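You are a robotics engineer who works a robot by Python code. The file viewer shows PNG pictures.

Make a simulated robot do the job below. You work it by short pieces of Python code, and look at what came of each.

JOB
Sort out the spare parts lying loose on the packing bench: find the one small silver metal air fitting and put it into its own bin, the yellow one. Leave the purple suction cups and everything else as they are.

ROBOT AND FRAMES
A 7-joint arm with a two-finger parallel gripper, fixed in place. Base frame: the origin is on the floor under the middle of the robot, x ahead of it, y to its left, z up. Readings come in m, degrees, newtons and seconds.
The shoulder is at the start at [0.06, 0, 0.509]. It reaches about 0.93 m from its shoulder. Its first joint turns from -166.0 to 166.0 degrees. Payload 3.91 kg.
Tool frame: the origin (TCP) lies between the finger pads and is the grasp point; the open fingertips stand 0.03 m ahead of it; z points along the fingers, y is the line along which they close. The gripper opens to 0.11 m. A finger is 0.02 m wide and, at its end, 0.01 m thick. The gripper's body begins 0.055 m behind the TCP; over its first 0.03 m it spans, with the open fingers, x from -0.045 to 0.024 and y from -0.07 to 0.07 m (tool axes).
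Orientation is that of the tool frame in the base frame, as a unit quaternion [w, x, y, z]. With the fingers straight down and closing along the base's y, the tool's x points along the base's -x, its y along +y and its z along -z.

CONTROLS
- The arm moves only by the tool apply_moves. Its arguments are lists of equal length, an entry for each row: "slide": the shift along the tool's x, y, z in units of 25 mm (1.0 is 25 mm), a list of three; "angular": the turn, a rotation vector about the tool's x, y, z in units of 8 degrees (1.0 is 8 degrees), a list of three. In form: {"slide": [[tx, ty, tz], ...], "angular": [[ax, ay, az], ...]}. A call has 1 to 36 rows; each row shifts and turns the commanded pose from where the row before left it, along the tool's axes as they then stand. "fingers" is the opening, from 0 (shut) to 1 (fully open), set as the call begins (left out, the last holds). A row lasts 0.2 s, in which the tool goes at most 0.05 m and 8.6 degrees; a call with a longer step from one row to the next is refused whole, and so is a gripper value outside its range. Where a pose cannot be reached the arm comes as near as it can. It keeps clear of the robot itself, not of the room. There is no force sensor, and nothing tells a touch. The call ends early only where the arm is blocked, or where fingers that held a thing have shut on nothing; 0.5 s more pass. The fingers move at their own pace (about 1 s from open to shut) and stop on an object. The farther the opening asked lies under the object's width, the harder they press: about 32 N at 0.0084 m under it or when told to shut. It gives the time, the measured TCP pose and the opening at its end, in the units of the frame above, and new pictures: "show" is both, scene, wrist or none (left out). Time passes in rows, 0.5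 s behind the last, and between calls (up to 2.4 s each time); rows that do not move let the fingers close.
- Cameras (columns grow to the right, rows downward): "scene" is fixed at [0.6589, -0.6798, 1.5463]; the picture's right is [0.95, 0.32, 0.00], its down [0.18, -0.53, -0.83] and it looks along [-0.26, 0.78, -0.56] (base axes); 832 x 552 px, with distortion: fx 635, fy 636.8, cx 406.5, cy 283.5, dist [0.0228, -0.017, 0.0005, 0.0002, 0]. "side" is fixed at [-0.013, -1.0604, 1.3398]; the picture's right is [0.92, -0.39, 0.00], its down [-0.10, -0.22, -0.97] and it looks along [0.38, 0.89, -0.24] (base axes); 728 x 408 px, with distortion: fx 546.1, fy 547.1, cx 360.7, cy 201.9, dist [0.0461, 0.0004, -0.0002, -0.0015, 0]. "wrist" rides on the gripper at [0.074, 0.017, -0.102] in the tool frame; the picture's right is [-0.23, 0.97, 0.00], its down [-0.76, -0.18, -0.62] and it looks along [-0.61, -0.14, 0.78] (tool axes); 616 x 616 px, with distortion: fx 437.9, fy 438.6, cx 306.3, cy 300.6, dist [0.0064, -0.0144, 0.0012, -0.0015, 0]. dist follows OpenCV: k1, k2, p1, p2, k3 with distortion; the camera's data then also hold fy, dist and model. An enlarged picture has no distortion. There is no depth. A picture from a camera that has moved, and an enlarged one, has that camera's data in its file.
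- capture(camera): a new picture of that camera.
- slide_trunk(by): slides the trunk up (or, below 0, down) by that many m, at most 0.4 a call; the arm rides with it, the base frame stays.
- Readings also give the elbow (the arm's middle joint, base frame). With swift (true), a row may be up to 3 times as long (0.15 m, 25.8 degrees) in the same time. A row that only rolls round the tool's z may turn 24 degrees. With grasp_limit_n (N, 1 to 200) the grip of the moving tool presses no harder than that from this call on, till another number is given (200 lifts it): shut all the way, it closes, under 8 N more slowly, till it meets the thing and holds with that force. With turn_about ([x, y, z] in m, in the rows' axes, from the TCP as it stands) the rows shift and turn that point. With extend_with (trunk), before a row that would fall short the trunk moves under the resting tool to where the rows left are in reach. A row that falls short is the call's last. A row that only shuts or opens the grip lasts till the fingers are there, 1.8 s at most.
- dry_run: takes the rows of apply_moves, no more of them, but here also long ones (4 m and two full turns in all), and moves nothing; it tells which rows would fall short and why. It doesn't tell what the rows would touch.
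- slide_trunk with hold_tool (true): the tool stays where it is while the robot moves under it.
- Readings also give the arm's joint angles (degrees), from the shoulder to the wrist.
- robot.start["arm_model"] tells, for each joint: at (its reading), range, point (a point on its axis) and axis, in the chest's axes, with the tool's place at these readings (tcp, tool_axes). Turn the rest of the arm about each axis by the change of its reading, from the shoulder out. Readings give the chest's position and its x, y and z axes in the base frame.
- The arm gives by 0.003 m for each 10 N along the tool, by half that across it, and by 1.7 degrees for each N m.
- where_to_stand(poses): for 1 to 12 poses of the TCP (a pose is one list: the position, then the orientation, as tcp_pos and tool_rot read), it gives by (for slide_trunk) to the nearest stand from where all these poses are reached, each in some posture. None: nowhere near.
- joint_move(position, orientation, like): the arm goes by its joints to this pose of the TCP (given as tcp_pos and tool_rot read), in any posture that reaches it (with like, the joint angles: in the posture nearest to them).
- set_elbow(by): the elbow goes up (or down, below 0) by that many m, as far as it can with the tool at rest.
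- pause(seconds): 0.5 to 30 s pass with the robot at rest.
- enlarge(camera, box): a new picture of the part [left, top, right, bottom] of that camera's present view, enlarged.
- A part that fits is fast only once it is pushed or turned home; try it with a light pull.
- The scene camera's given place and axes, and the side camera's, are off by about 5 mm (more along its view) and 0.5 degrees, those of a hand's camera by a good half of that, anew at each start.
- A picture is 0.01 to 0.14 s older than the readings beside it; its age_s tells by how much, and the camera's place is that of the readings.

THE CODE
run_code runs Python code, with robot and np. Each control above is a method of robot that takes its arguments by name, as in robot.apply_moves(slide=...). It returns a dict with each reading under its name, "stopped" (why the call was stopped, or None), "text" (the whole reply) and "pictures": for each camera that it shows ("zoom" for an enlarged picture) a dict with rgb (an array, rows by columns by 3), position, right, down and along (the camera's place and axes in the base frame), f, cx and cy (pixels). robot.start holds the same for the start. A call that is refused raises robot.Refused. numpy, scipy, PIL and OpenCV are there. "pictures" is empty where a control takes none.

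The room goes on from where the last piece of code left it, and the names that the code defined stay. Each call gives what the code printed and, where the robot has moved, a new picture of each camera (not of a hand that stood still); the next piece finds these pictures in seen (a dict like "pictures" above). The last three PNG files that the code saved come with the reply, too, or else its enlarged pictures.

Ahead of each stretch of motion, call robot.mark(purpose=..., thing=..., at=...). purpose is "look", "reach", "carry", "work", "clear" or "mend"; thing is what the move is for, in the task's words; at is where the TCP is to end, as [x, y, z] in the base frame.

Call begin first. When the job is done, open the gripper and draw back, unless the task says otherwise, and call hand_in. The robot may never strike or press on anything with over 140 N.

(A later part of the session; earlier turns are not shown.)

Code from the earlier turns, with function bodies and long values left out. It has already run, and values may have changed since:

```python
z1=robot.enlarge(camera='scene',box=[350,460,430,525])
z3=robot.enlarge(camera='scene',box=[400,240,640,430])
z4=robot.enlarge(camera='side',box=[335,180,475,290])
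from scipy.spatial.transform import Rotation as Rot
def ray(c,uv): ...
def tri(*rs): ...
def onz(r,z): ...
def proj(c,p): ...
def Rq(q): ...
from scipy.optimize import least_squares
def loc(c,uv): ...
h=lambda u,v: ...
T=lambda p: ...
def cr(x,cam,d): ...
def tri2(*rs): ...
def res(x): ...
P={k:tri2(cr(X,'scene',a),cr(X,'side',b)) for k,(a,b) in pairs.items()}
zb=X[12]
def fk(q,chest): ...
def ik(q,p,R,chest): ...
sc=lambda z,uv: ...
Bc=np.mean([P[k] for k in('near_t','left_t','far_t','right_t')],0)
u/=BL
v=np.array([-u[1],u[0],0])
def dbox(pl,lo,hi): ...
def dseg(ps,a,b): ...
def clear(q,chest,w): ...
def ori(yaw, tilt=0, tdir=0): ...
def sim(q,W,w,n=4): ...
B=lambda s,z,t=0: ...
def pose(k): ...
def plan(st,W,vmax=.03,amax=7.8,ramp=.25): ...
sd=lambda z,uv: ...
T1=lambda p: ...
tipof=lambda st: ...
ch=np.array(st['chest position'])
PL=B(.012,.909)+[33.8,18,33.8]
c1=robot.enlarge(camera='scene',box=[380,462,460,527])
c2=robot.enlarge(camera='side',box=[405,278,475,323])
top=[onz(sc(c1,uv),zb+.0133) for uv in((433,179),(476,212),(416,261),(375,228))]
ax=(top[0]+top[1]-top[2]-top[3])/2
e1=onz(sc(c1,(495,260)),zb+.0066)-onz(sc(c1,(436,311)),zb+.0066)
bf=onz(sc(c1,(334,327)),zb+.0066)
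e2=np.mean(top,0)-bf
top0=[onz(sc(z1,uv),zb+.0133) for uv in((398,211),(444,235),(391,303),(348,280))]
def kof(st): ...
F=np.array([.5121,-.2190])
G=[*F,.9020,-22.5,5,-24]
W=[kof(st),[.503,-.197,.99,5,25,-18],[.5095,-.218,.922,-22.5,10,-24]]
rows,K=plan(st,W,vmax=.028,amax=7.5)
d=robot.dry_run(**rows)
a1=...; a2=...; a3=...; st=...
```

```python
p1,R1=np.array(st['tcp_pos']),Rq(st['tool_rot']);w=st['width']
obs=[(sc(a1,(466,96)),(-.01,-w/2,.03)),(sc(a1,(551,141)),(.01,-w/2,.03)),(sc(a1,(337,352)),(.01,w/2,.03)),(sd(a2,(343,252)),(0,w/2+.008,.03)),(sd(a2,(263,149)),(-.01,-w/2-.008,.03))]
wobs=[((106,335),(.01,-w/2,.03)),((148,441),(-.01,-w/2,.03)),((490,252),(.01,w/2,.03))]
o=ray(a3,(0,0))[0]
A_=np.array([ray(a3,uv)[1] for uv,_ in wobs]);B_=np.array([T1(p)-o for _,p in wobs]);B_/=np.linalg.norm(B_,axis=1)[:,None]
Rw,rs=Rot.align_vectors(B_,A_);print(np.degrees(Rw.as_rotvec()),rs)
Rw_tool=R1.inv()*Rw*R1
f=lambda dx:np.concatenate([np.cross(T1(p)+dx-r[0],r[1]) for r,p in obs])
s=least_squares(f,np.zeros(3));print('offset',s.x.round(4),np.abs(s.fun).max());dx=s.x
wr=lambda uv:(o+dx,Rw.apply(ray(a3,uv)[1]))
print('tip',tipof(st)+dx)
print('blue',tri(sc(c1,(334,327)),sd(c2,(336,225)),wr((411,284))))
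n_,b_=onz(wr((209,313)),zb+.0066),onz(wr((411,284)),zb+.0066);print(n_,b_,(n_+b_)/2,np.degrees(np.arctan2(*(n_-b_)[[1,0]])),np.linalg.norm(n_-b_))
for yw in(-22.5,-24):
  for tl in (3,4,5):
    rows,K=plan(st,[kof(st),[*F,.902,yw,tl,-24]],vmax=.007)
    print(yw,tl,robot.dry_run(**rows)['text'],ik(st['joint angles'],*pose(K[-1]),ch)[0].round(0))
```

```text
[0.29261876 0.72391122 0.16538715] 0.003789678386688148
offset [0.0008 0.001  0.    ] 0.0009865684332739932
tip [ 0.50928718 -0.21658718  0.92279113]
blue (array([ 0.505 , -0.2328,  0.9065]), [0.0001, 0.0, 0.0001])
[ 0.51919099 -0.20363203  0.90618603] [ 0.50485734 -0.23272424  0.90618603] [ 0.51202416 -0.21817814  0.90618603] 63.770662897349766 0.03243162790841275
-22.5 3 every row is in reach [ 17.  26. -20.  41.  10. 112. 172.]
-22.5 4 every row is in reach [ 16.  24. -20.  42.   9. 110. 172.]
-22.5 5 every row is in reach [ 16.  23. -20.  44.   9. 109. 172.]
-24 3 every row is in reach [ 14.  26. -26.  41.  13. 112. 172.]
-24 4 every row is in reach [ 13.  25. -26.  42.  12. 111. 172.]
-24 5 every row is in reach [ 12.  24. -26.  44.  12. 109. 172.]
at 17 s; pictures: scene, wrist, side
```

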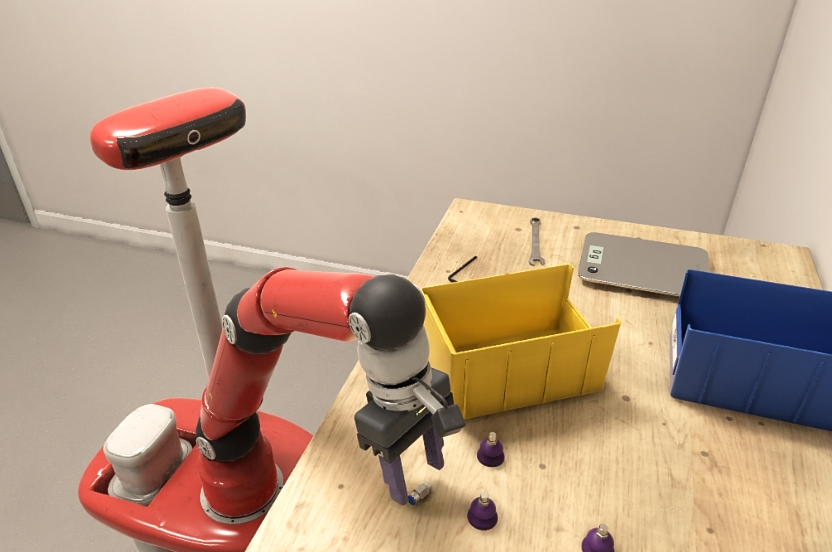

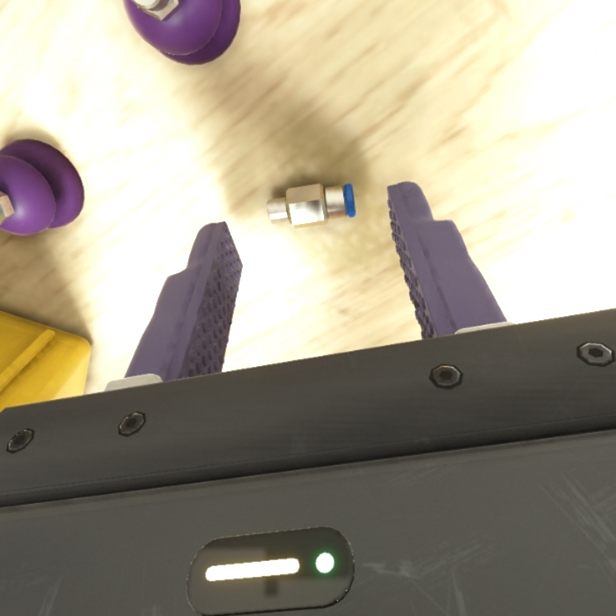

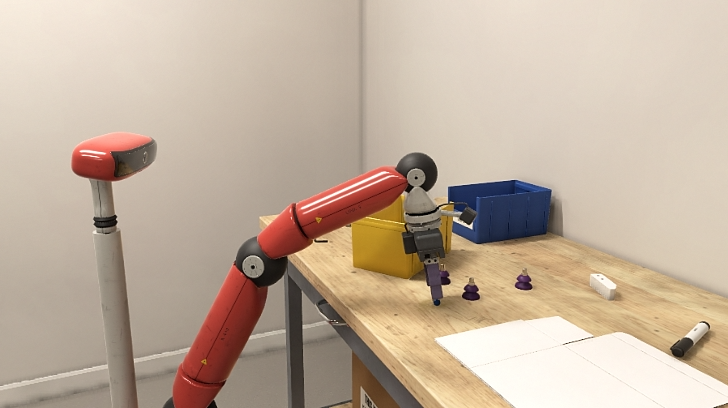

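```python
G=[.5115,-.2193,.9012,-23.5,4,-23.5]
rows,K=plan(st,[kof(st),G],vmax=.006)
st=robot.apply_moves(**rows);print(st['text']);print(np.round(kof(st),4))
a1=robot.enlarge(camera='scene',box=[365,455,475,535])
a2=robot.enlarge(camera='side',box=[398,272,483,327])
a3=robot.enlarge(camera='wrist',box=[180,90,440,350])
```

```text
time_s: 17.9
tcp_pos: [0.5107, -0.2191, 0.931]
tool_rot: [0.009, 0.979, -0.202, 0.036]
width: 0.0551
joint angles: [16.4, 23.8, -19.0, 43.5, 8.8, 109.4, 172.9]
elbow: [0.2321, -0.0644, 0.9626]
joints allow a turn about the tool's z of: [0.0, -360.0]
trunk travel left (down, up): [-0.19, 0.0]
chest position: [0.0004, 0.0001, 0.6349]
chest axes: [[1.0, 0.0, -0.0023], [0.0, 1.0, 0.0001], [0.0023, -0.0001, 1.0]]
[  0.5127  -0.2201   0.9011 -23.3168   4.2519 -25.6946]
at 18 s; pictures: scene, wrist, side, 061_zoom.png, 062_zoom.png, 063_zoom.png
```

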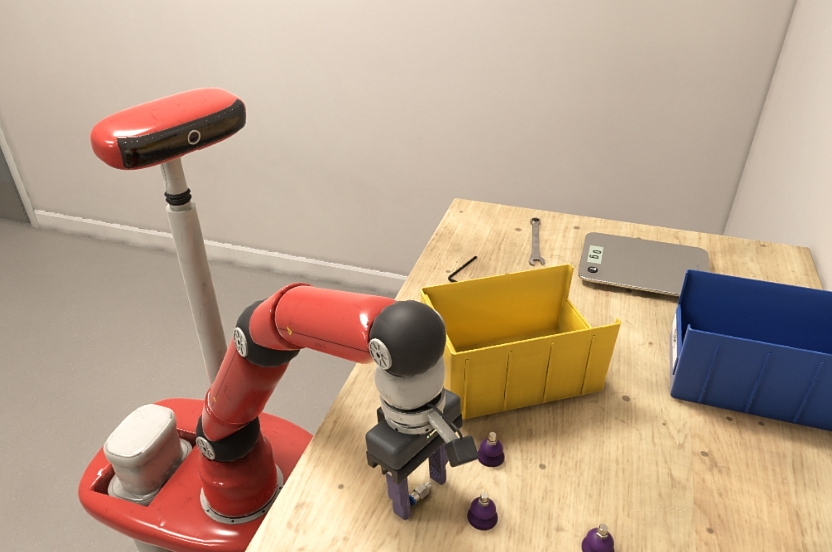

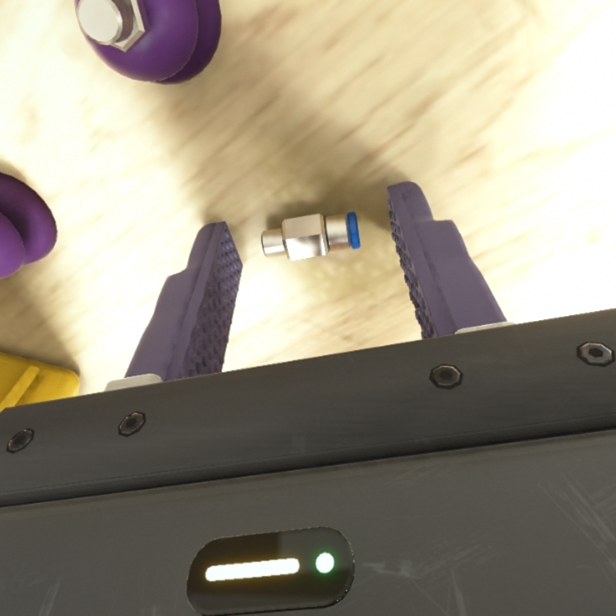

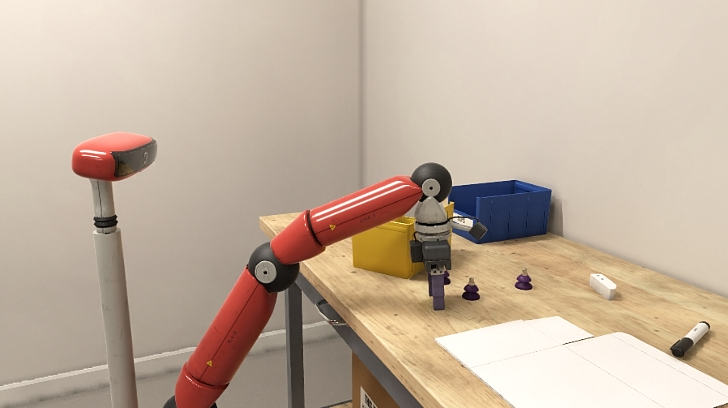

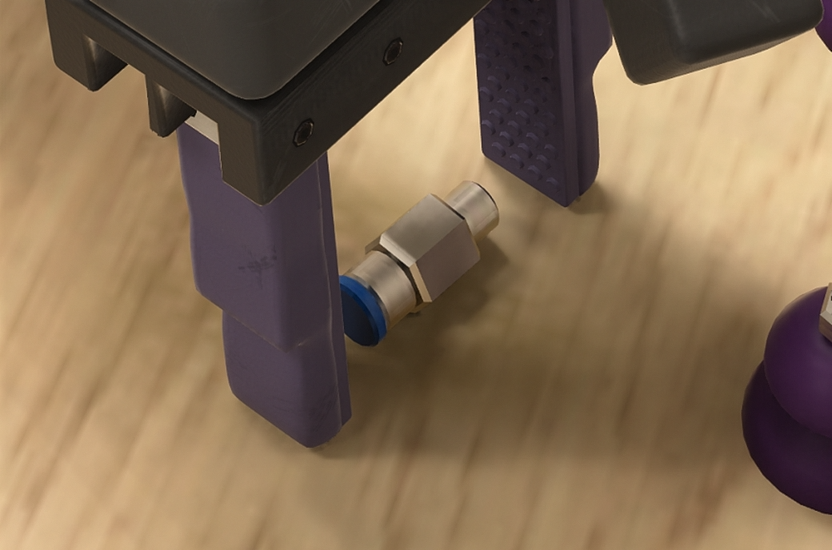

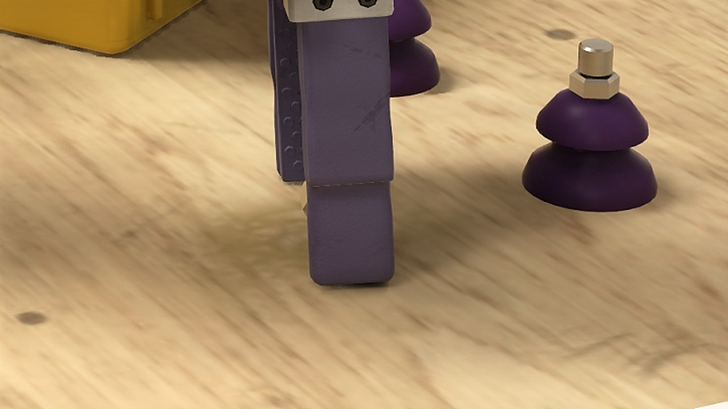

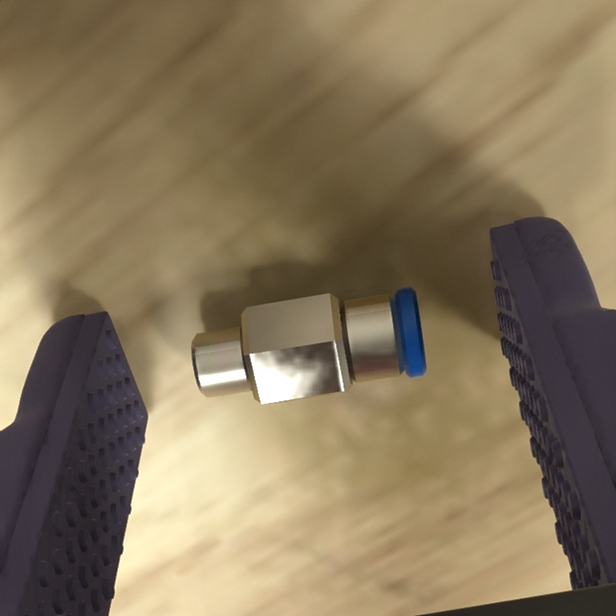

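```python
st=robot.apply_moves(slide=[[0,0,0]],angular=[[0,0,0]],fingers=0,grasp_limit_n=10);print(st['text'])
a1=robot.enlarge(camera='scene',box=[365,455,475,535])
a3=robot.enlarge(camera='wrist',box=[230,150,400,320])
```

```text
time_s: 19.9
tcp_pos: [0.5102, -0.2194, 0.9309]
tool_rot: [0.007, 0.978, -0.205, 0.035]
width: 0.0325
joint angles: [16.5, 23.9, -19.1, 43.3, 8.9, 109.6, 173.0]
elbow: [0.2321, -0.0644, 0.9626]
joints allow a turn about the tool's z of: [0.0, -360.0]
trunk travel left (down, up): [-0.19, 0.0]
chest position: [0.0003, -0.0, 0.635]
chest axes: [[1.0, 0.0, -0.002], [0.0, 1.0, 0.0001], [0.002, -0.0001, 1.0]]
at 20 s; pictures: scene, wrist, side, 066_zoom.png, 067_zoom.png
```

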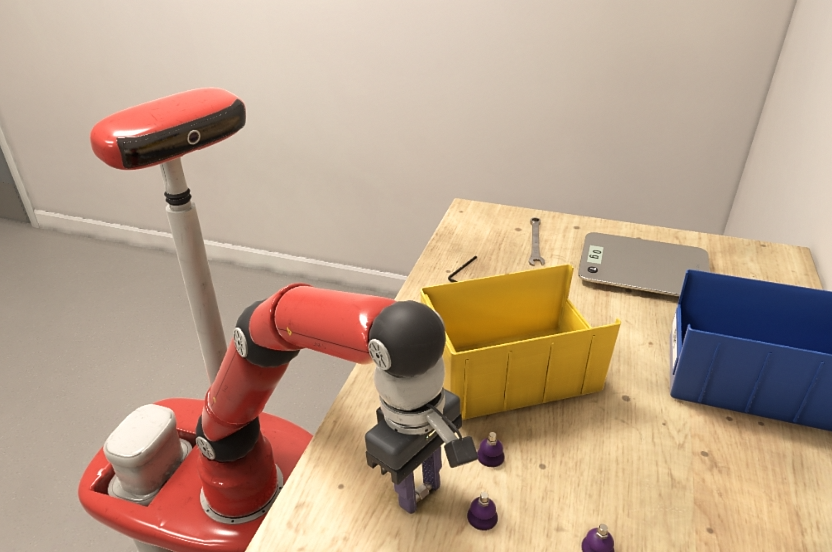

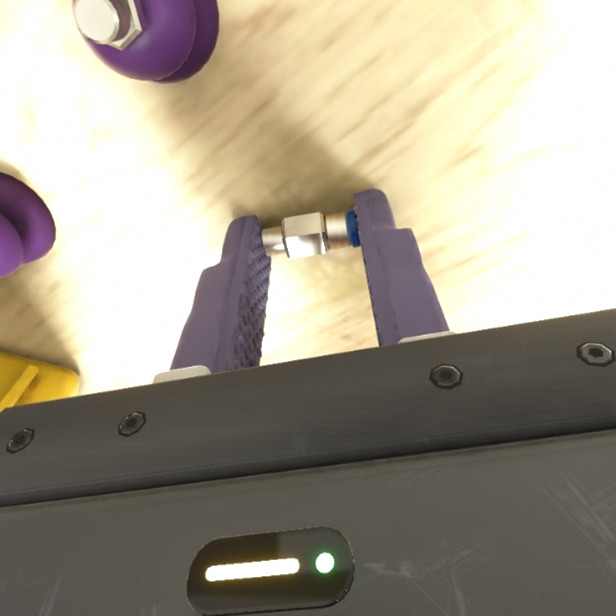

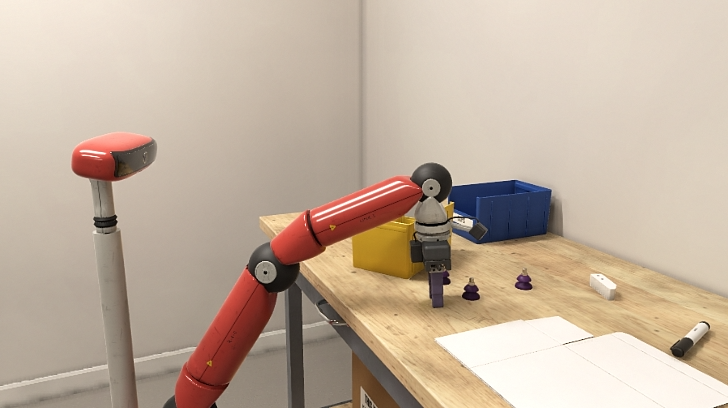

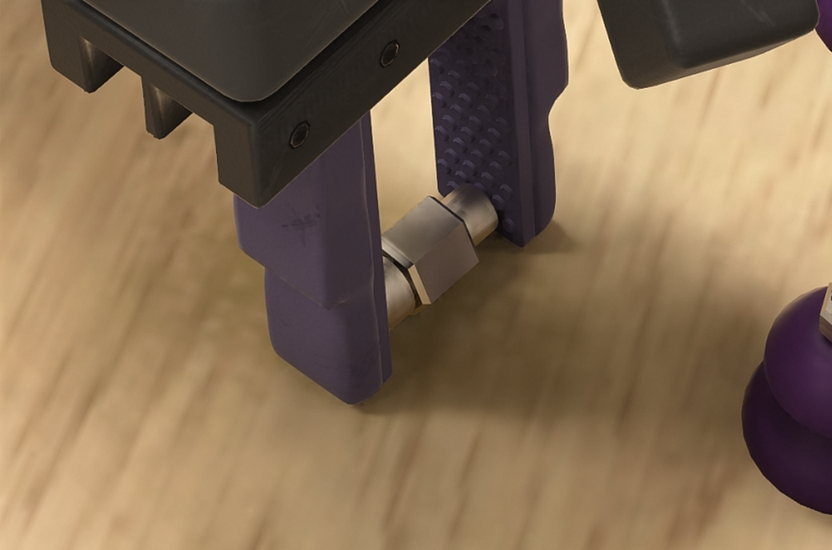

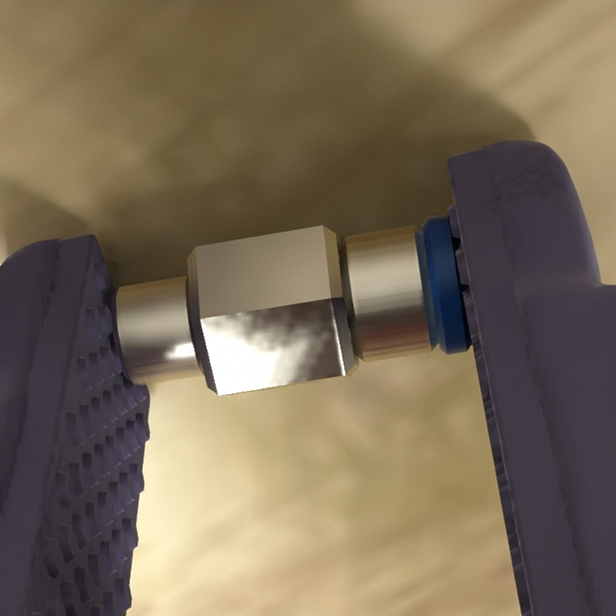

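```python
robot.mark(purpose='carry',thing='small silver metal air fitting',at=pose(PL)[0].tolist())
k0=kof(st)
rows,K=plan(st,[k0,[k0[0],k0[1],k0[2]+.015,-22.5,7.5,-23.5]],vmax=.007)
st=robot.apply_moves(**rows);print(st['text'])
a1=robot.enlarge(camera='scene',box=[365,445,475,525])
a4=robot.enlarge(camera='wrist',box=[230,150,400,320])
W2=[kof(st),[.511,-.212,.975,-14,21,-21],[.515,-.165,1.052,2,40,-8],[.54,-.075,1.064,18,46,9],B(0,1.025)+[33.8,41,27]]
rows,K=plan(st,W2,vmax=.024,amax=7)
d=robot.dry_run(**rows);print(len(K),d['text'])
q=np.array(st['joint angles'])
for k in K:
    q,e=ik(q,*pose(k),ch);print(k.round(3),q.round(0),round(e,4),{a:int(b*1000) for a,b in clear(q,ch,.033).items()})
```

```text
time_s: 20.9
tcp_pos: [0.5091, -0.2192, 0.9458]
tool_rot: [0.013, 0.979, -0.193, 0.064]
width: 0.0325
joint angles: [16.4, 22.3, -19.0, 43.2, 9.0, 107.7, 171.9]
elbow: [0.226, -0.0614, 0.9673]
joints allow a turn about the tool's z of: [0.0, -360.0]
trunk travel left (down, up): [-0.19, 0.0]
chest position: [0.0003, 0.0001, 0.6349]
chest axes: [[1.0, 0.0, -0.002], [0.0, 1.0, 0.0], [0.002, 0.0, 1.0]]
20 every row is in reach
[  0.513  -0.221   0.918 -22.031   8.006 -22.631] [ 17.  23. -19.  42.   9. 108. 172.] 0.0001 {'fing': 86, 'body': 62, 'box': 96, 'cam': 115, 'wr': 81, 'fore': 100, 'edge': 69}
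[  0.512  -0.22    0.925 -21.186   9.563 -22.585] [ 16.  22. -19.  42.   9. 107. 171.] 0.0001 {'fing': 85, 'body': 62, 'box': 97, 'cam': 116, 'wr': 82, 'fore': 105, 'edge': 74}
[  0.512  -0.219   0.937 -19.696  12.177 -22.393] [ 16.  21. -19.  42.   9. 106. 170.] 0.0 {'fing': 84, 'body': 61, 'box': 96, 'cam': 117, 'wr': 84, 'fore': 114, 'edge': 82}
[  0.511  -0.217   0.953 -17.436  15.876 -21.921] [ 16.  19. -18.  43.   9. 104. 168.] 0.0 {'fing': 82, 'body': 60, 'box': 95, 'cam': 121, 'wr': 88, 'fore': 126, 'edge': 95}
[  0.511  -0.212   0.974 -14.187  20.734 -21.053] [ 15.  16. -18.  44.   9. 100. 166.] 0.0 {'fing': 79, 'body': 61, 'box': 94, 'cam': 127, 'wr': 94, 'fore': 140, 'edge': 110}
[  0.511  -0.205   0.997 -10.458  26.075 -19.203] [ 15.  13. -17.  45.   9.  97. 163.] 0.0 {'fing': 73, 'body': 68, 'box': 97, 'cam': 137, 'wr': 104, 'fore': 154, 'edge': 127}
[  0.512  -0.195   1.019  -6.709  31.226 -16.229] [ 14.  11. -16.  45.  10.  93. 160.] 0.0 {'fing': 65, 'body': 79, 'box': 102, 'cam': 149, 'wr': 114, 'fore': 167, 'edge': 142}
[  0.513  -0.181   1.039  -2.501  36.244 -12.303] [ 14.   8. -15.  47.  12.  90. 158.] 0.0001 {'fing': 54, 'body': 91, 'box': 109, 'cam': 161, 'wr': 124, 'fore': 179, 'edge': 157}
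[ 0.515 -0.162  1.053  2.782 40.441 -7.269] [ 13.   6. -14.  50.  14.  86. 154.] 0.0001 {'fing': 39, 'body': 96, 'box': 112, 'cam': 167, 'wr': 129, 'fore': 187, 'edge': 171}
[ 0.521 -0.138  1.058  7.638 42.983 -2.391] [ 12.   4. -13.  52.  16.  84. 152.] 0.0 {'fing': 25, 'body': 92, 'box': 106, 'cam': 164, 'wr': 124, 'fore': 187, 'edge': 177}
[ 0.528 -0.114  1.062 11.678 44.695  1.974] [ 11.   3. -12.  53.  18.  82. 150.] 0.0 {'fing': 24, 'body': 86, 'box': 97, 'cam': 160, 'wr': 118, 'fore': 183, 'edge': 178}
[ 0.535 -0.091  1.064 15.458 45.751  6.176] [ 10.   3. -10.  54.  19.  81. 149.] 0.0 {'fing': 29, 'body': 81, 'box': 86, 'cam': 156, 'wr': 111, 'fore': 176, 'edge': 177}
[ 0.542 -0.067  1.064 19.28  45.984 10.413] [  9.   4.  -9.  53.  21.  82. 148.] 0.0 {'fing': 31, 'body': 76, 'box': 77, 'cam': 151, 'wr': 104, 'fore': 168, 'edge': 172}
[ 0.549 -0.044  1.06  23.015 45.699 14.567] [  8.   5.  -8.  52.  22.  82. 146.] 0.0 {'fing': 29, 'body': 71, 'box': 66, 'cam': 144, 'wr': 96, 'fore': 157, 'edge': 167}
[ 0.556 -0.022  1.053 26.482 44.992 18.474] [  7.   6.  -7.  52.  23.  82. 145.] 0.0 {'fing': 24, 'body': 66, 'box': 56, 'cam': 136, 'wr': 86, 'fore': 144, 'edge': 160}
[ 0.562 -0.003  1.044 29.338 43.94  21.745] [  6.   7.  -6.  52.  23.  83. 145.] 0.0 {'fing': 23, 'body': 62, 'box': 47, 'cam': 129, 'wr': 78, 'fore': 132, 'edge': 152}
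[ 0.567  0.011  1.036 31.384 42.829 24.129] [  5.   8.  -5.  52.  23.  83. 144.] 0.0 {'fing': 28, 'body': 55, 'box': 43, 'cam': 124, 'wr': 72, 'fore': 121, 'edge': 146}
[ 0.57   0.02   1.03  32.756 41.87  25.75 ] [  4.   8.  -4.  52.  23.  84. 144.] 0.0 {'fing': 33, 'body': 50, 'box': 42, 'cam': 121, 'wr': 68, 'fore': 113, 'edge': 141}
[ 0.572  0.026  1.026 33.543 41.226 26.691] [  4.   9.  -4.  51.  22.  84. 144.] 0.0001 {'fing': 37, 'body': 46, 'box': 42, 'cam': 120, 'wr': 66, 'fore': 108, 'edge': 138}
[ 0.573  0.028  1.025 33.8   41.    27.   ] [  3.   9.  -4.  51.  22.  84. 144.] 0.0 {'fing': 38, 'body': 45, 'box': 42, 'cam': 119, 'wr': 66, 'fore': 107, 'edge': 137}
at 21 s; pictures: scene, wrist, side, 070_zoom.png, 071_zoom.png
```

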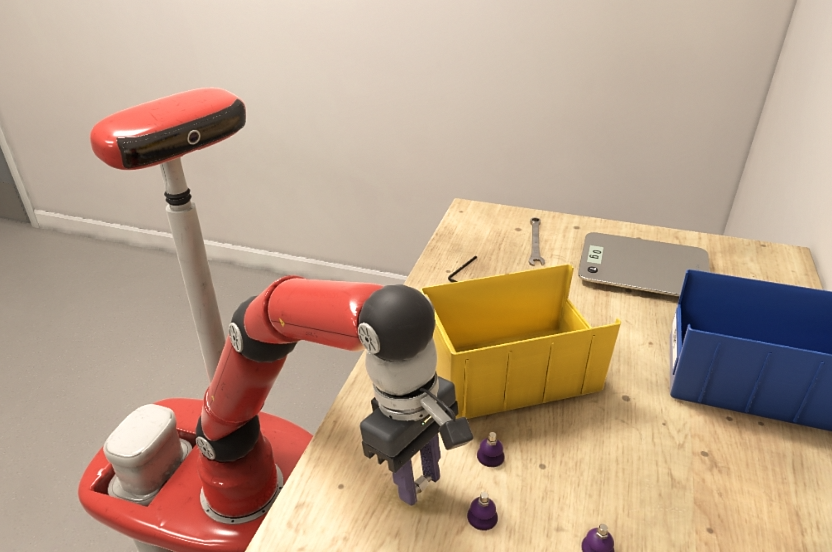

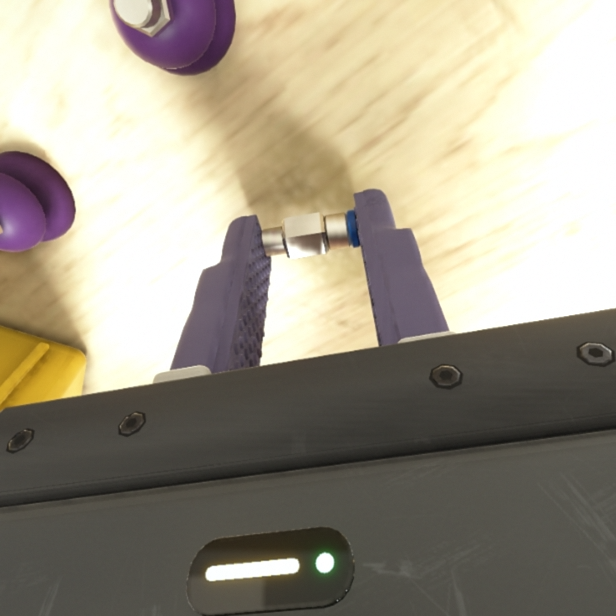

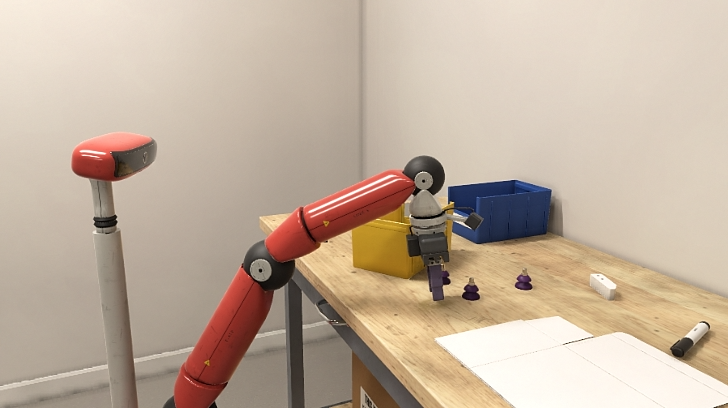

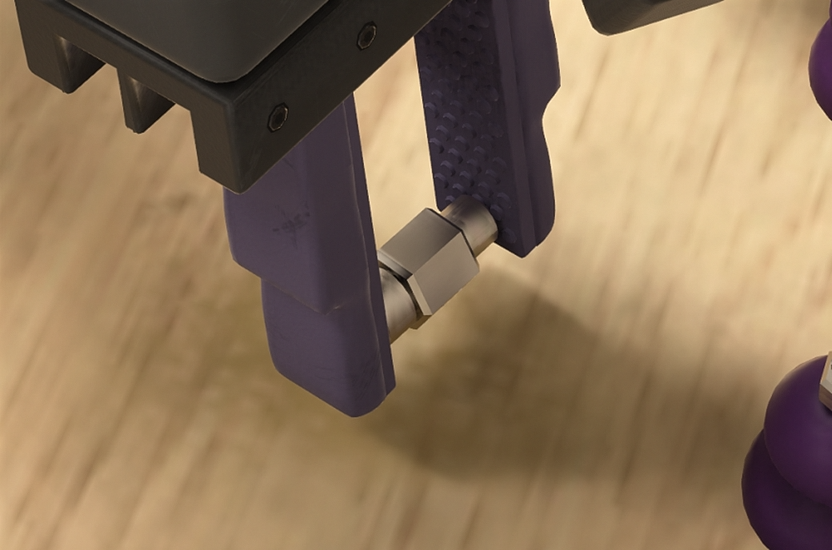

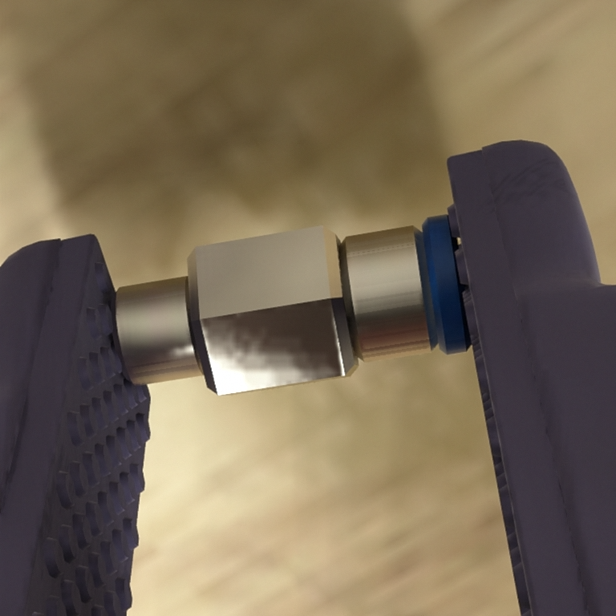

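```python
st=robot.apply_moves(**rows,show='wrist');print(st['text']);print(np.round(kof(st),4))
b1=robot.enlarge(camera='scene',box=[400,200,640,430])
b2=robot.enlarge(camera='side',box=[335,150,475,285])
b3=robot.enlarge(camera='wrist',box=[230,150,400,320])
```

```text
time_s: 25.9
tcp_pos: [0.5559, 0.0179, 1.0473]
tool_rot: [-0.06, 0.896, 0.274, 0.345]
width: 0.0325
joint angles: [3.0, 8.6, -4.7, 52.1, 22.6, 83.9, 143.5]
elbow: [0.1528, -0.0084, 0.9992]
joints allow a turn about the tool's z of: [30.0, -320.0]
trunk travel left (down, up): [-0.19, 0.0]
chest position: [-0.0002, 0.0002, 0.6358]
chest axes: [[1.0, 0.0, -0.0016], [0.0, 1.0, -0.0009], [0.0016, 0.0009, 1.0]]
[ 0.5735  0.0268  1.0247 34.0076 40.9854 26.8696]
at 26 s; pictures: scene, wrist, side, 075_zoom.png, 076_zoom.png, 077_zoom.png
```

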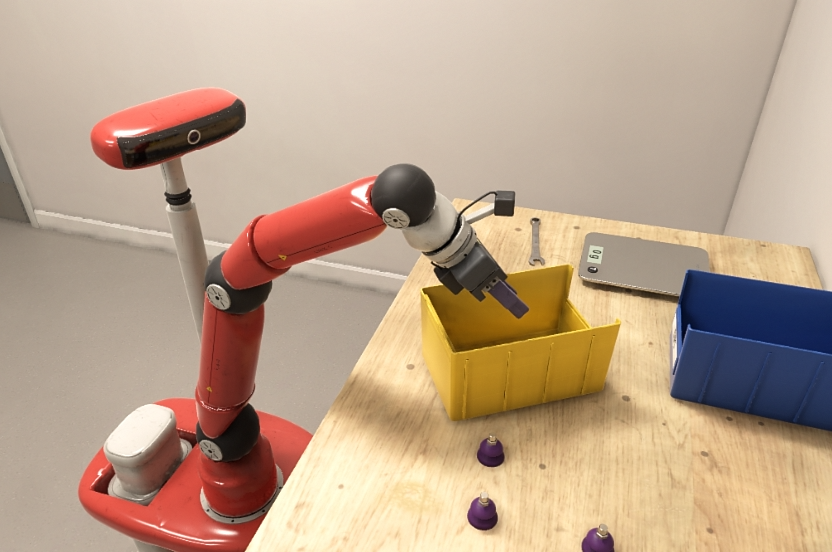

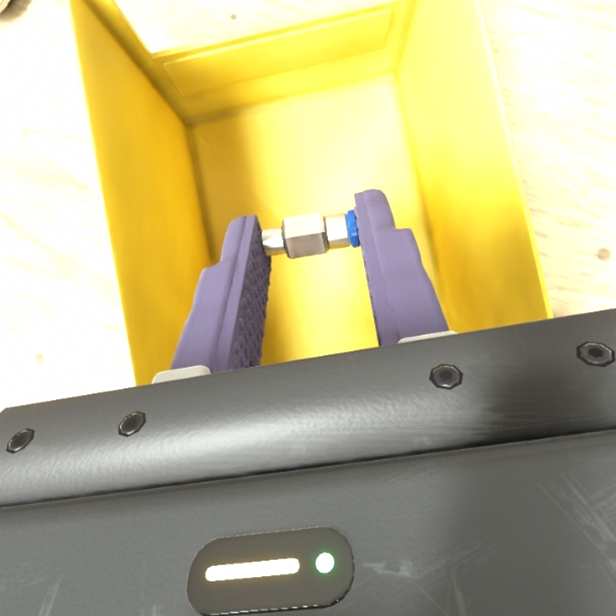

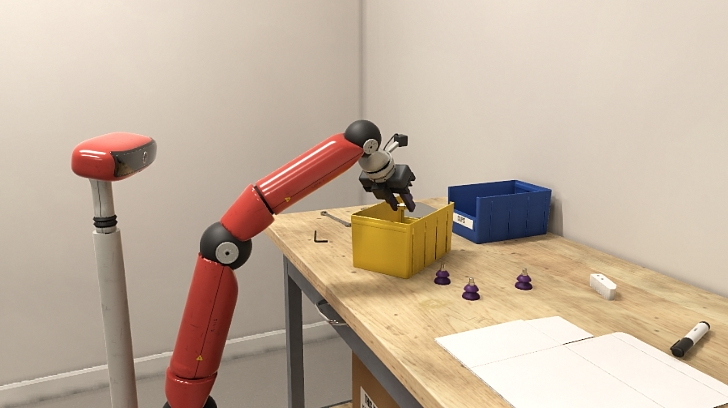

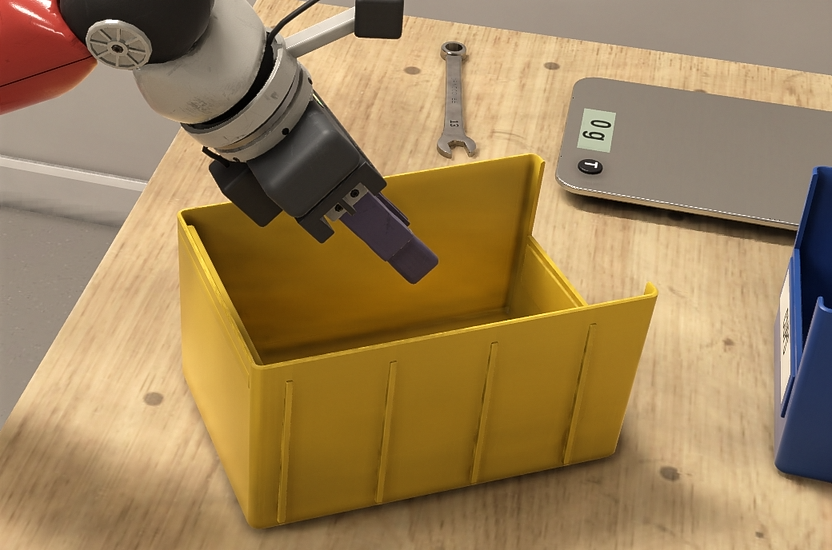

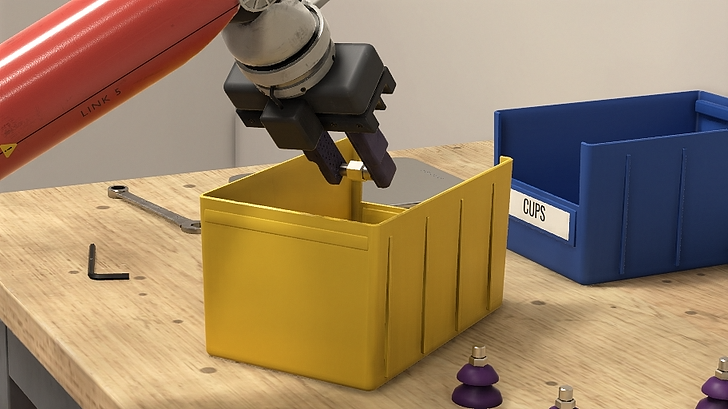

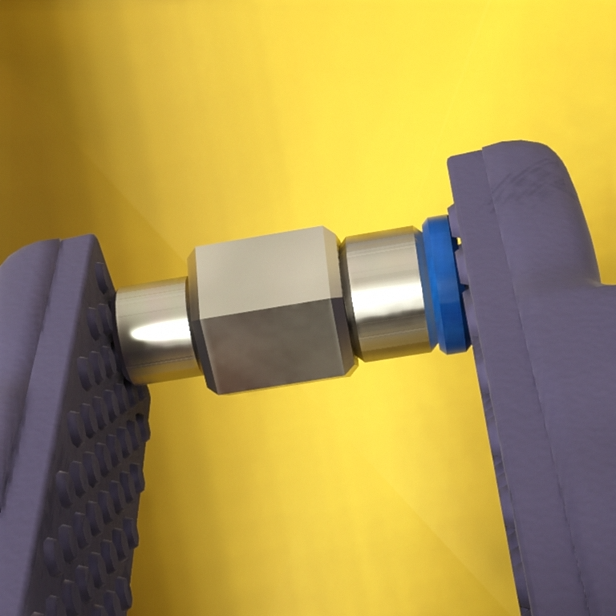

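```python
p1,R1=np.array(st['tcp_pos']),Rq(st['tool_rot']);wp=st['pictures']['wrist']
def wray(c,uv,R=None):
    R=R1 if R is None else R
    o,d=ray(c,uv);return o,(R*Rw_tool*R.inv()).apply(d)
inb=lambda p:np.round([(p-Bc)@u,(p-Bc)@v,p[2]],4)
for uv in((71,0),(136,385),(478,0),(553,316)): print('rim',inb(onz(wray(wp,uv),1.0247)))
for uv in((190,125),(396,73)): print('floor corner',inb(onz(wray(wp,uv),.903)))
t=tri(wray(wp,(190,125)),sc(z3,(527,258)));print(t,inb(t[0]))
t=tri(sd(b2,(355,171)),wray(wp,(305,236)));print('fitting',t,inb(t[0]),inb(T1((0,-.002,.025))))
ch=np.array(st['chest position'])
PL=B(.012,.908)+[33.8,18,33.8]
W3=[kof(st),B(.006,.965)+[33.8,30,32.5],PL]
rows,K=plan(st,W3,vmax=.016,amax=5)
d=robot.dry_run(**rows);print(len(K),d['text'])
q=np.array(st['joint angles'])
for k in K:
    q,e=ik(q,*pose(k),ch);print(k.round(3),q.round(0),round(e,4),{a:int(b*1000) for a,b in clear(q,ch,.05).items()})
b4=robot.enlarge(camera='wrist',box=[120,0,460,200])
b5=robot.enlarge(camera='scene',box=[520,300,600,355])
```

```text
rim [0.0988 0.0659 1.0247]
rim [-0.0404  0.068   1.0247]
rim [ 0.064  -0.0727  1.0247]
rim [-0.045  -0.0736  1.0247]
floor corner [0.1049 0.0617 0.903 ]
floor corner [ 0.1077 -0.0711  0.903 ]
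(array([0.6245, 0.133 , 0.9148]), [0.0024, 0.0024]) [0.1016 0.0586 0.9148]
fitting (array([0.5672, 0.0279, 1.0289]), [0.0027, 0.0027]) [-0.0044  0.0031  1.0289] [-0.003   0.0011  1.0283]
10 every row is in reach
[ 0.574  0.027  1.022 33.991 40.45  27.271] [  3.   9.  -5.  52.  22.  84. 144.] 0.0 {'fing': 28, 'body': 43, 'box': 41, 'cam': 117, 'wr': 64, 'fore': 105, 'edge': 137}
[ 0.574  0.028  1.012 33.944 38.82  28.438] [  3.  10.  -5.  52.  22.  85. 144.] 0.0 {'fing': 29, 'body': 37, 'box': 37, 'cam': 112, 'wr': 58, 'fore': 99, 'edge': 132}
[ 0.575  0.029  0.997 33.873 36.024 30.19 ] [  3.  11.  -5.  53.  22.  87. 144.] 0.0 {'fing': 29, 'body': 28, 'box': 34, 'cam': 103, 'wr': 50, 'fore': 88, 'edge': 125}
[ 0.576  0.03   0.981 33.821 33.136 31.58 ] [  2.  12.  -4.  53.  20.  88. 144.] 0.0 {'fing': 29, 'body': 19, 'box': 31, 'cam': 96, 'wr': 43, 'fore': 77, 'edge': 117}
[ 0.577  0.031  0.966 33.8   30.16  32.47 ] [  1.  13.  -4.  53.  19.  89. 145.] 0.0 {'fing': 29, 'body': 15, 'box': 30, 'cam': 91, 'wr': 38, 'fore': 65, 'edge': 110}
[ 0.579  0.032  0.95  33.8   27.091 33.004] [  0.  14.  -4.  53.  17.  91. 145.] 0.0 {'fing': 29, 'body': 15, 'box': 30, 'cam': 82, 'wr': 35, 'fore': 53, 'edge': 102}
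[ 0.58   0.033  0.935 33.8   23.925 33.44 ] [ -0.  15.  -4.  53.  15.  92. 146.] 0.0 {'fing': 29, 'body': 15, 'box': 32, 'cam': 69, 'wr': 36, 'fore': 41, 'edge': 94}
[ 0.581  0.034  0.92  33.8   20.667 33.723] [ -1.  16.  -4.  53.  13.  93. 146.] 0.0 {'fing': 30, 'body': 16, 'box': 37, 'cam': 56, 'wr': 33, 'fore': 27, 'edge': 85}
[ 0.582  0.034  0.911 33.8   18.672 33.795] [ -2.  17.  -4.  53.  12.  94. 147.] 0.0 {'fing': 30, 'body': 16, 'box': 41, 'cam': 49, 'wr': 31, 'fore': 19, 'edge': 80}
[ 0.583  0.034  0.908 33.8   18.    33.8  ] [ -2.  18.  -5.  53.  12.  94. 147.] 0.0 {'fing': 30, 'body': 16, 'box': 43, 'cam': 46, 'wr': 31, 'fore': 17, 'edge': 78}
at 26 s; pictures: scene, wrist, side, 080_zoom.png, 081_zoom.png
```

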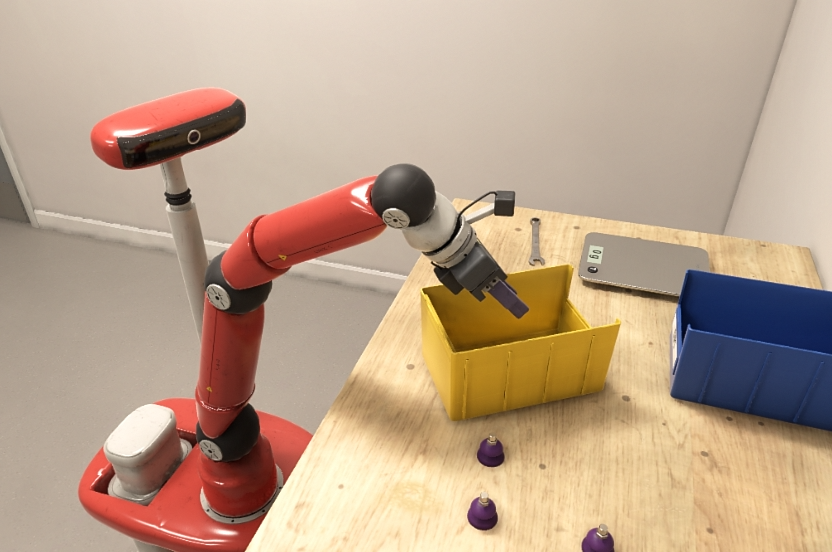

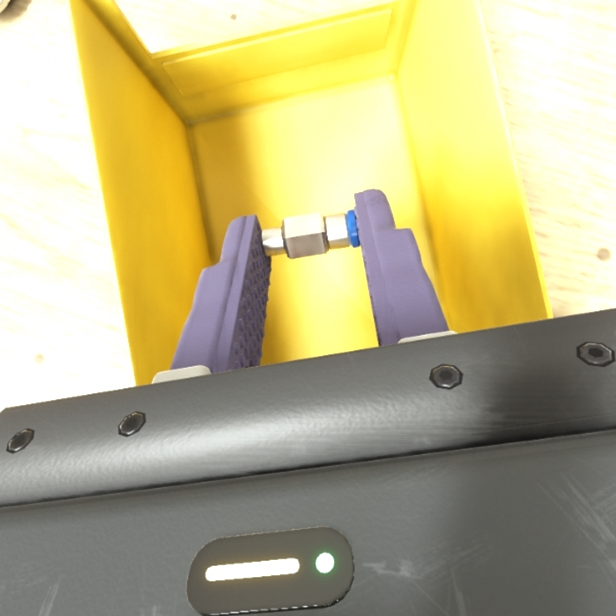

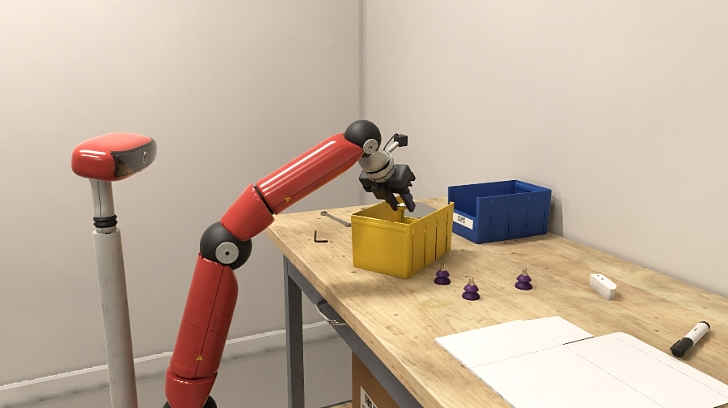

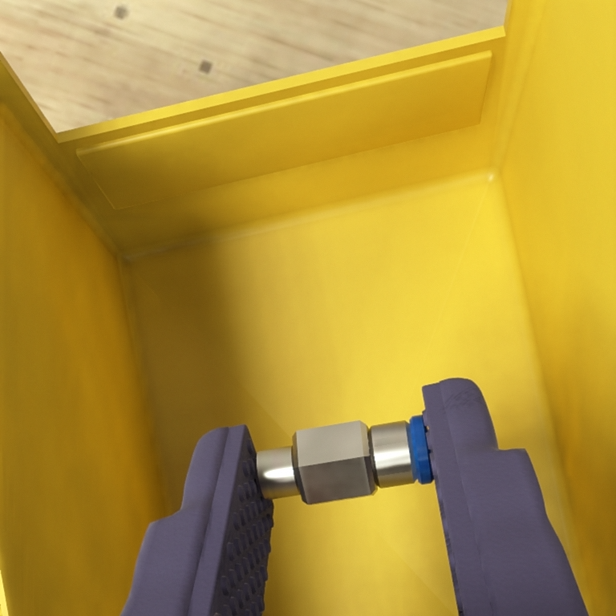

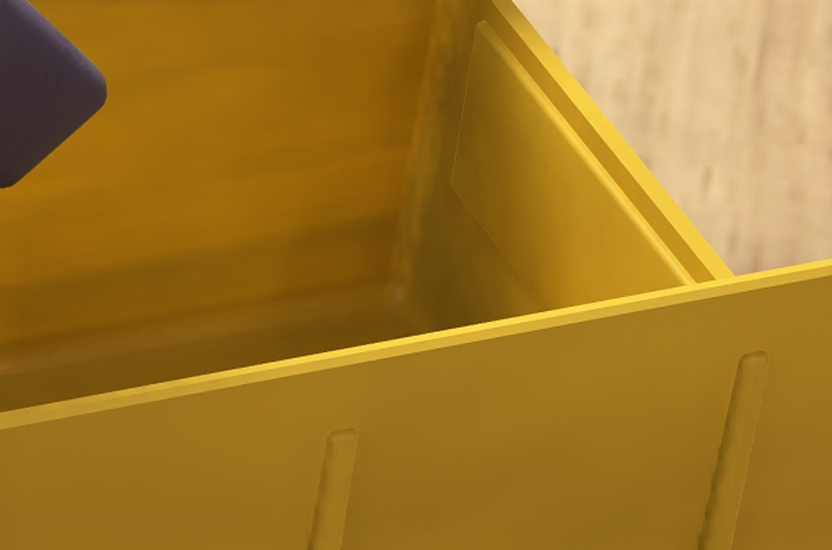

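```python
t=tri(wray(b4,(126,260)),sc(b5,(398,294)));print('floor corner',t,inb(t[0]))
t=tri(wray(b4,(57,138)),sc(z3,(554,169)));print('lip corner',t,inb(t[0]))
t=tri(sd(z4,(361,137)),sc(z3,(554,169)));print('lip corner fixed',t,inb(t[0]))
t=tri(wray(wp,(604,254)),sc(z3,(723,457)));print('knot2',t,P['k2'])
print(onz(wray(wp,(604,254)),.8996))
for z in(.9,.903,.906,.91,.915):
    print(z,inb(onz(sc(b5,(398,294)),z)),inb(onz(sc(b5,(100,352)),z)),inb(onz(wray(b4,(126,260)),z)),inb(onz(wray(b4,(493,177)),z)))
for k in('near_b','left_b','right_b'):print(k,inb(P[k]))
for uv in((300,509),(550,458)):print('outer bottom',inb(onz(sc(z3,uv),.901)))
for uv in((300,314),(550,269),(300,112),(500,77)):print('rim',inb(onz(sc(z3,uv),1.0247)))
```

```text
floor corner (array([0.6251, 0.1338, 0.9139]), [0.0019, 0.0019]) [0.1026 0.0589 0.9139]
lip corner (array([0.6313, 0.1349, 0.9742]), [0.002, 0.002]) [0.1083 0.0564 0.9742]
lip corner fixed (array([0.6327, 0.1453, 0.968 ]), [0.0006, 0.0006]) [0.1153 0.0643 0.968 ]
knot2 (array([ 0.6726, -0.0867,  0.9834]), [0.0548, 0.0548]) [0.73681688 0.02901647 0.89969103]
[ 0.64429753 -0.12886179  0.8996    ]
0.9 [0.1143 0.0749 0.9   ] [0.0624 0.0741 0.9   ] [0.1075 0.0625 0.9   ] [ 0.1068 -0.0692  0.9   ]
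0.903 [0.1123 0.0716 0.903 ] [0.0606 0.0708 0.903 ] [0.106  0.0618 0.903 ] [ 0.1053 -0.0685  0.903 ]
0.906 [0.1102 0.0683 0.906 ] [0.0588 0.0675 0.906 ] [0.1045 0.061  0.906 ] [ 0.1038 -0.0678  0.906 ]
0.91 [0.1075 0.0638 0.91  ] [0.0565 0.0631 0.91  ] [0.1025 0.0601 0.91  ] [ 0.1018 -0.0668  0.91  ]
0.915 [0.1041 0.0583 0.915 ] [0.0535 0.0575 0.915 ] [0.1    0.0589 0.915 ] [ 0.0993 -0.0656  0.915 ]
near_b [-0.1107 -0.0692  0.901 ]
left_b [-0.1152  0.0681  0.9025]
right_b [ 0.1145 -0.0675  0.9   ]
outer bottom [-0.0728 -0.0692  0.901 ]
outer bottom [ 0.0555 -0.0698  0.901 ]
rim [-0.0812 -0.0716  1.0247]
rim [ 0.0361 -0.0724  1.0247]
rim [-0.0271  0.0741  1.0247]
rim [0.0826 0.0765 1.0247]
at 26 s; pictures: none, as the robot has not moved
```

```python
PL=B(.015,.9088,-.002)+[33.6,16,33.6]
W3=[kof(st),B(.007,.965,-.002)+[33.6,29.5,32.8],PL]
rows,K=plan(st,W3,vmax=.013,amax=5)
d=robot.dry_run(**rows);print(len(K),d['text'])
q=np.array(st['joint angles']);m=1
for k in K:
    q,e=ik(q,*pose(k),ch);c_=clear(q,ch,.05);m=min(m,min(c_.values()))
print(q.round(0),c_,m)
if 'every row' in d['text'] and m>.011:
    robot.mark(purpose='carry',thing='small silver metal air fitting',at=pose(PL)[0].tolist())
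    st=robot.apply_moves(**rows,show='wrist');print(st['text']);print(np.round(kof(st),4))
    b1=robot.enlarge(camera='scene',box=[400,240,640,430])
    b2=robot.enlarge(camera='side',box=[335,150,475,285])
    b3=robot.enlarge(camera='wrist',box=[130,20,490,380])
```

```text
12 every row is in reach
[ -3.  20.  -5.  49.  11.  98. 147.] {'fing': np.float64(0.028263129895272333), 'body': np.float64(0.01429127148554387), 'box': np.float64(0.04935739100899139), 'cam': np.float64(0.04484092545030444), 'wr': np.float64(0.029794893517816272), 'fore': np.float64(0.010671024405996071), 'edge': np.float64(0.06834594768540561)} 0.010671024405996071
at 26 s; pictures: scene, wrist, side
```

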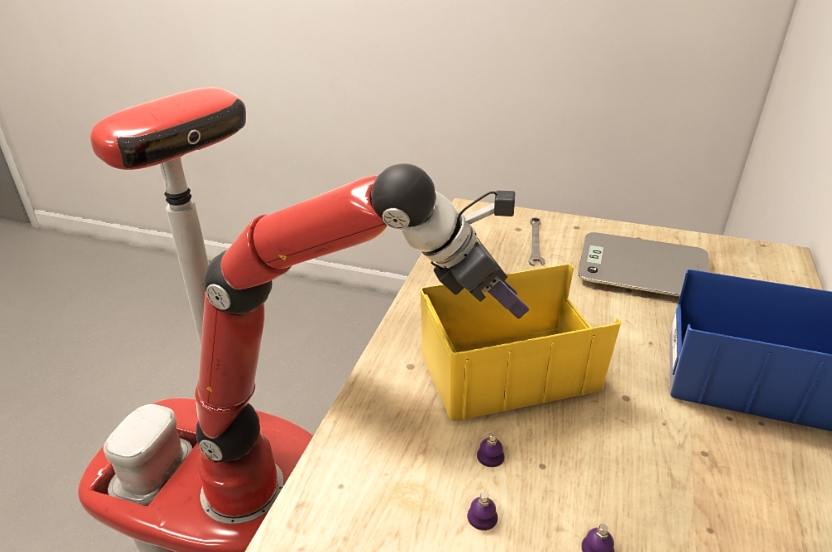

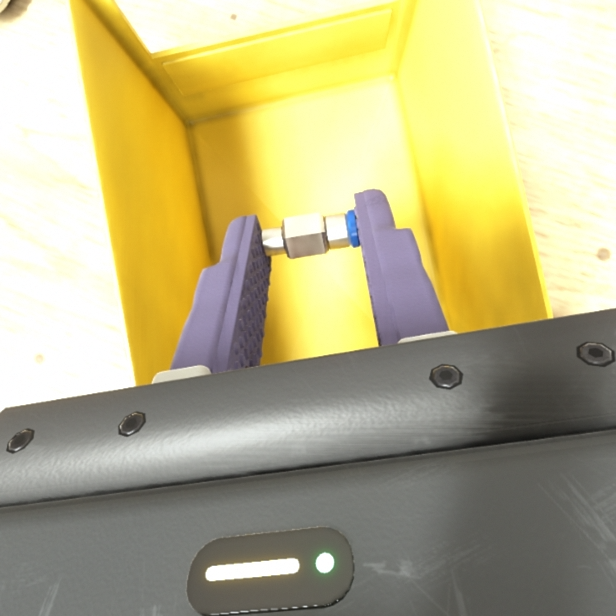

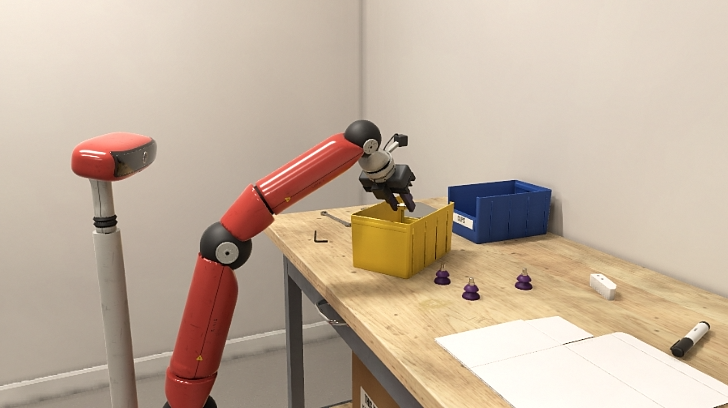

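```python
PL=B(.004,.9088,-.0015)+[33.6,17.5,33.6]
W3=[kof(st),B(.003,.965,-.0015)+[33.6,29.5,32.8],PL]
rows,K=plan(st,W3,vmax=.013,amax=5)
d=robot.dry_run(**rows);print(len(K),d['text'])
q=np.array(st['joint angles']);m=1
for k in K:
    q,e=ik(q,*pose(k),ch);c_=clear(q,ch,.05);m=min(m,min(c_.values()))
print(q.round(0),{a:int(b*1000) for a,b in c_.items()},m)
if 'every row' in d['text'] and m>.011:
    robot.mark(purpose='carry',thing='small silver metal air fitting',at=pose(PL)[0].tolist())
    st=robot.apply_moves(**rows,show='wrist');print(st['text']);print(np.round(kof(st),4))
    b1=robot.enlarge(camera='scene',box=[400,240,640,430])
    b2=robot.enlarge(camera='side',box=[335,150,475,285])
    b3=robot.enlarge(camera='wrist',box=[130,20,490,380])
```

```text
12 every row is in reach
[ -2.  17.  -5.  54.  12.  95. 146.] {'fing': 28, 'body': 14, 'box': 36, 'cam': 45, 'wr': 30, 'fore': 21, 'edge': 81} 0.014797116602132558
time_s: 28.8
tcp_pos: [0.5681, 0.0247, 0.937]
tool_rot: [-0.044, 0.947, 0.285, 0.143]
width: 0.0325
joint angles: [-2.0, 16.3, -4.9, 54.4, 11.7, 95.0, 146.4]
elbow: [0.2032, 0.0001, 0.9841]
joints allow a turn about the tool's z of: [30.0, -330.0]
trunk travel left (down, up): [-0.19, 0.0]
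chest position: [-0.0, 0.0003, 0.6358]
chest axes: [[1.0, 0.0, -0.0019], [0.0, 1.0, -0.0011], [0.0019, 0.0011, 1.0]]
[ 0.5755  0.0296  0.9083 33.4984 17.2057 33.8519]
at 29 s; pictures: scene, wrist, side, 087_zoom.png, 088_zoom.png, 089_zoom.png
```

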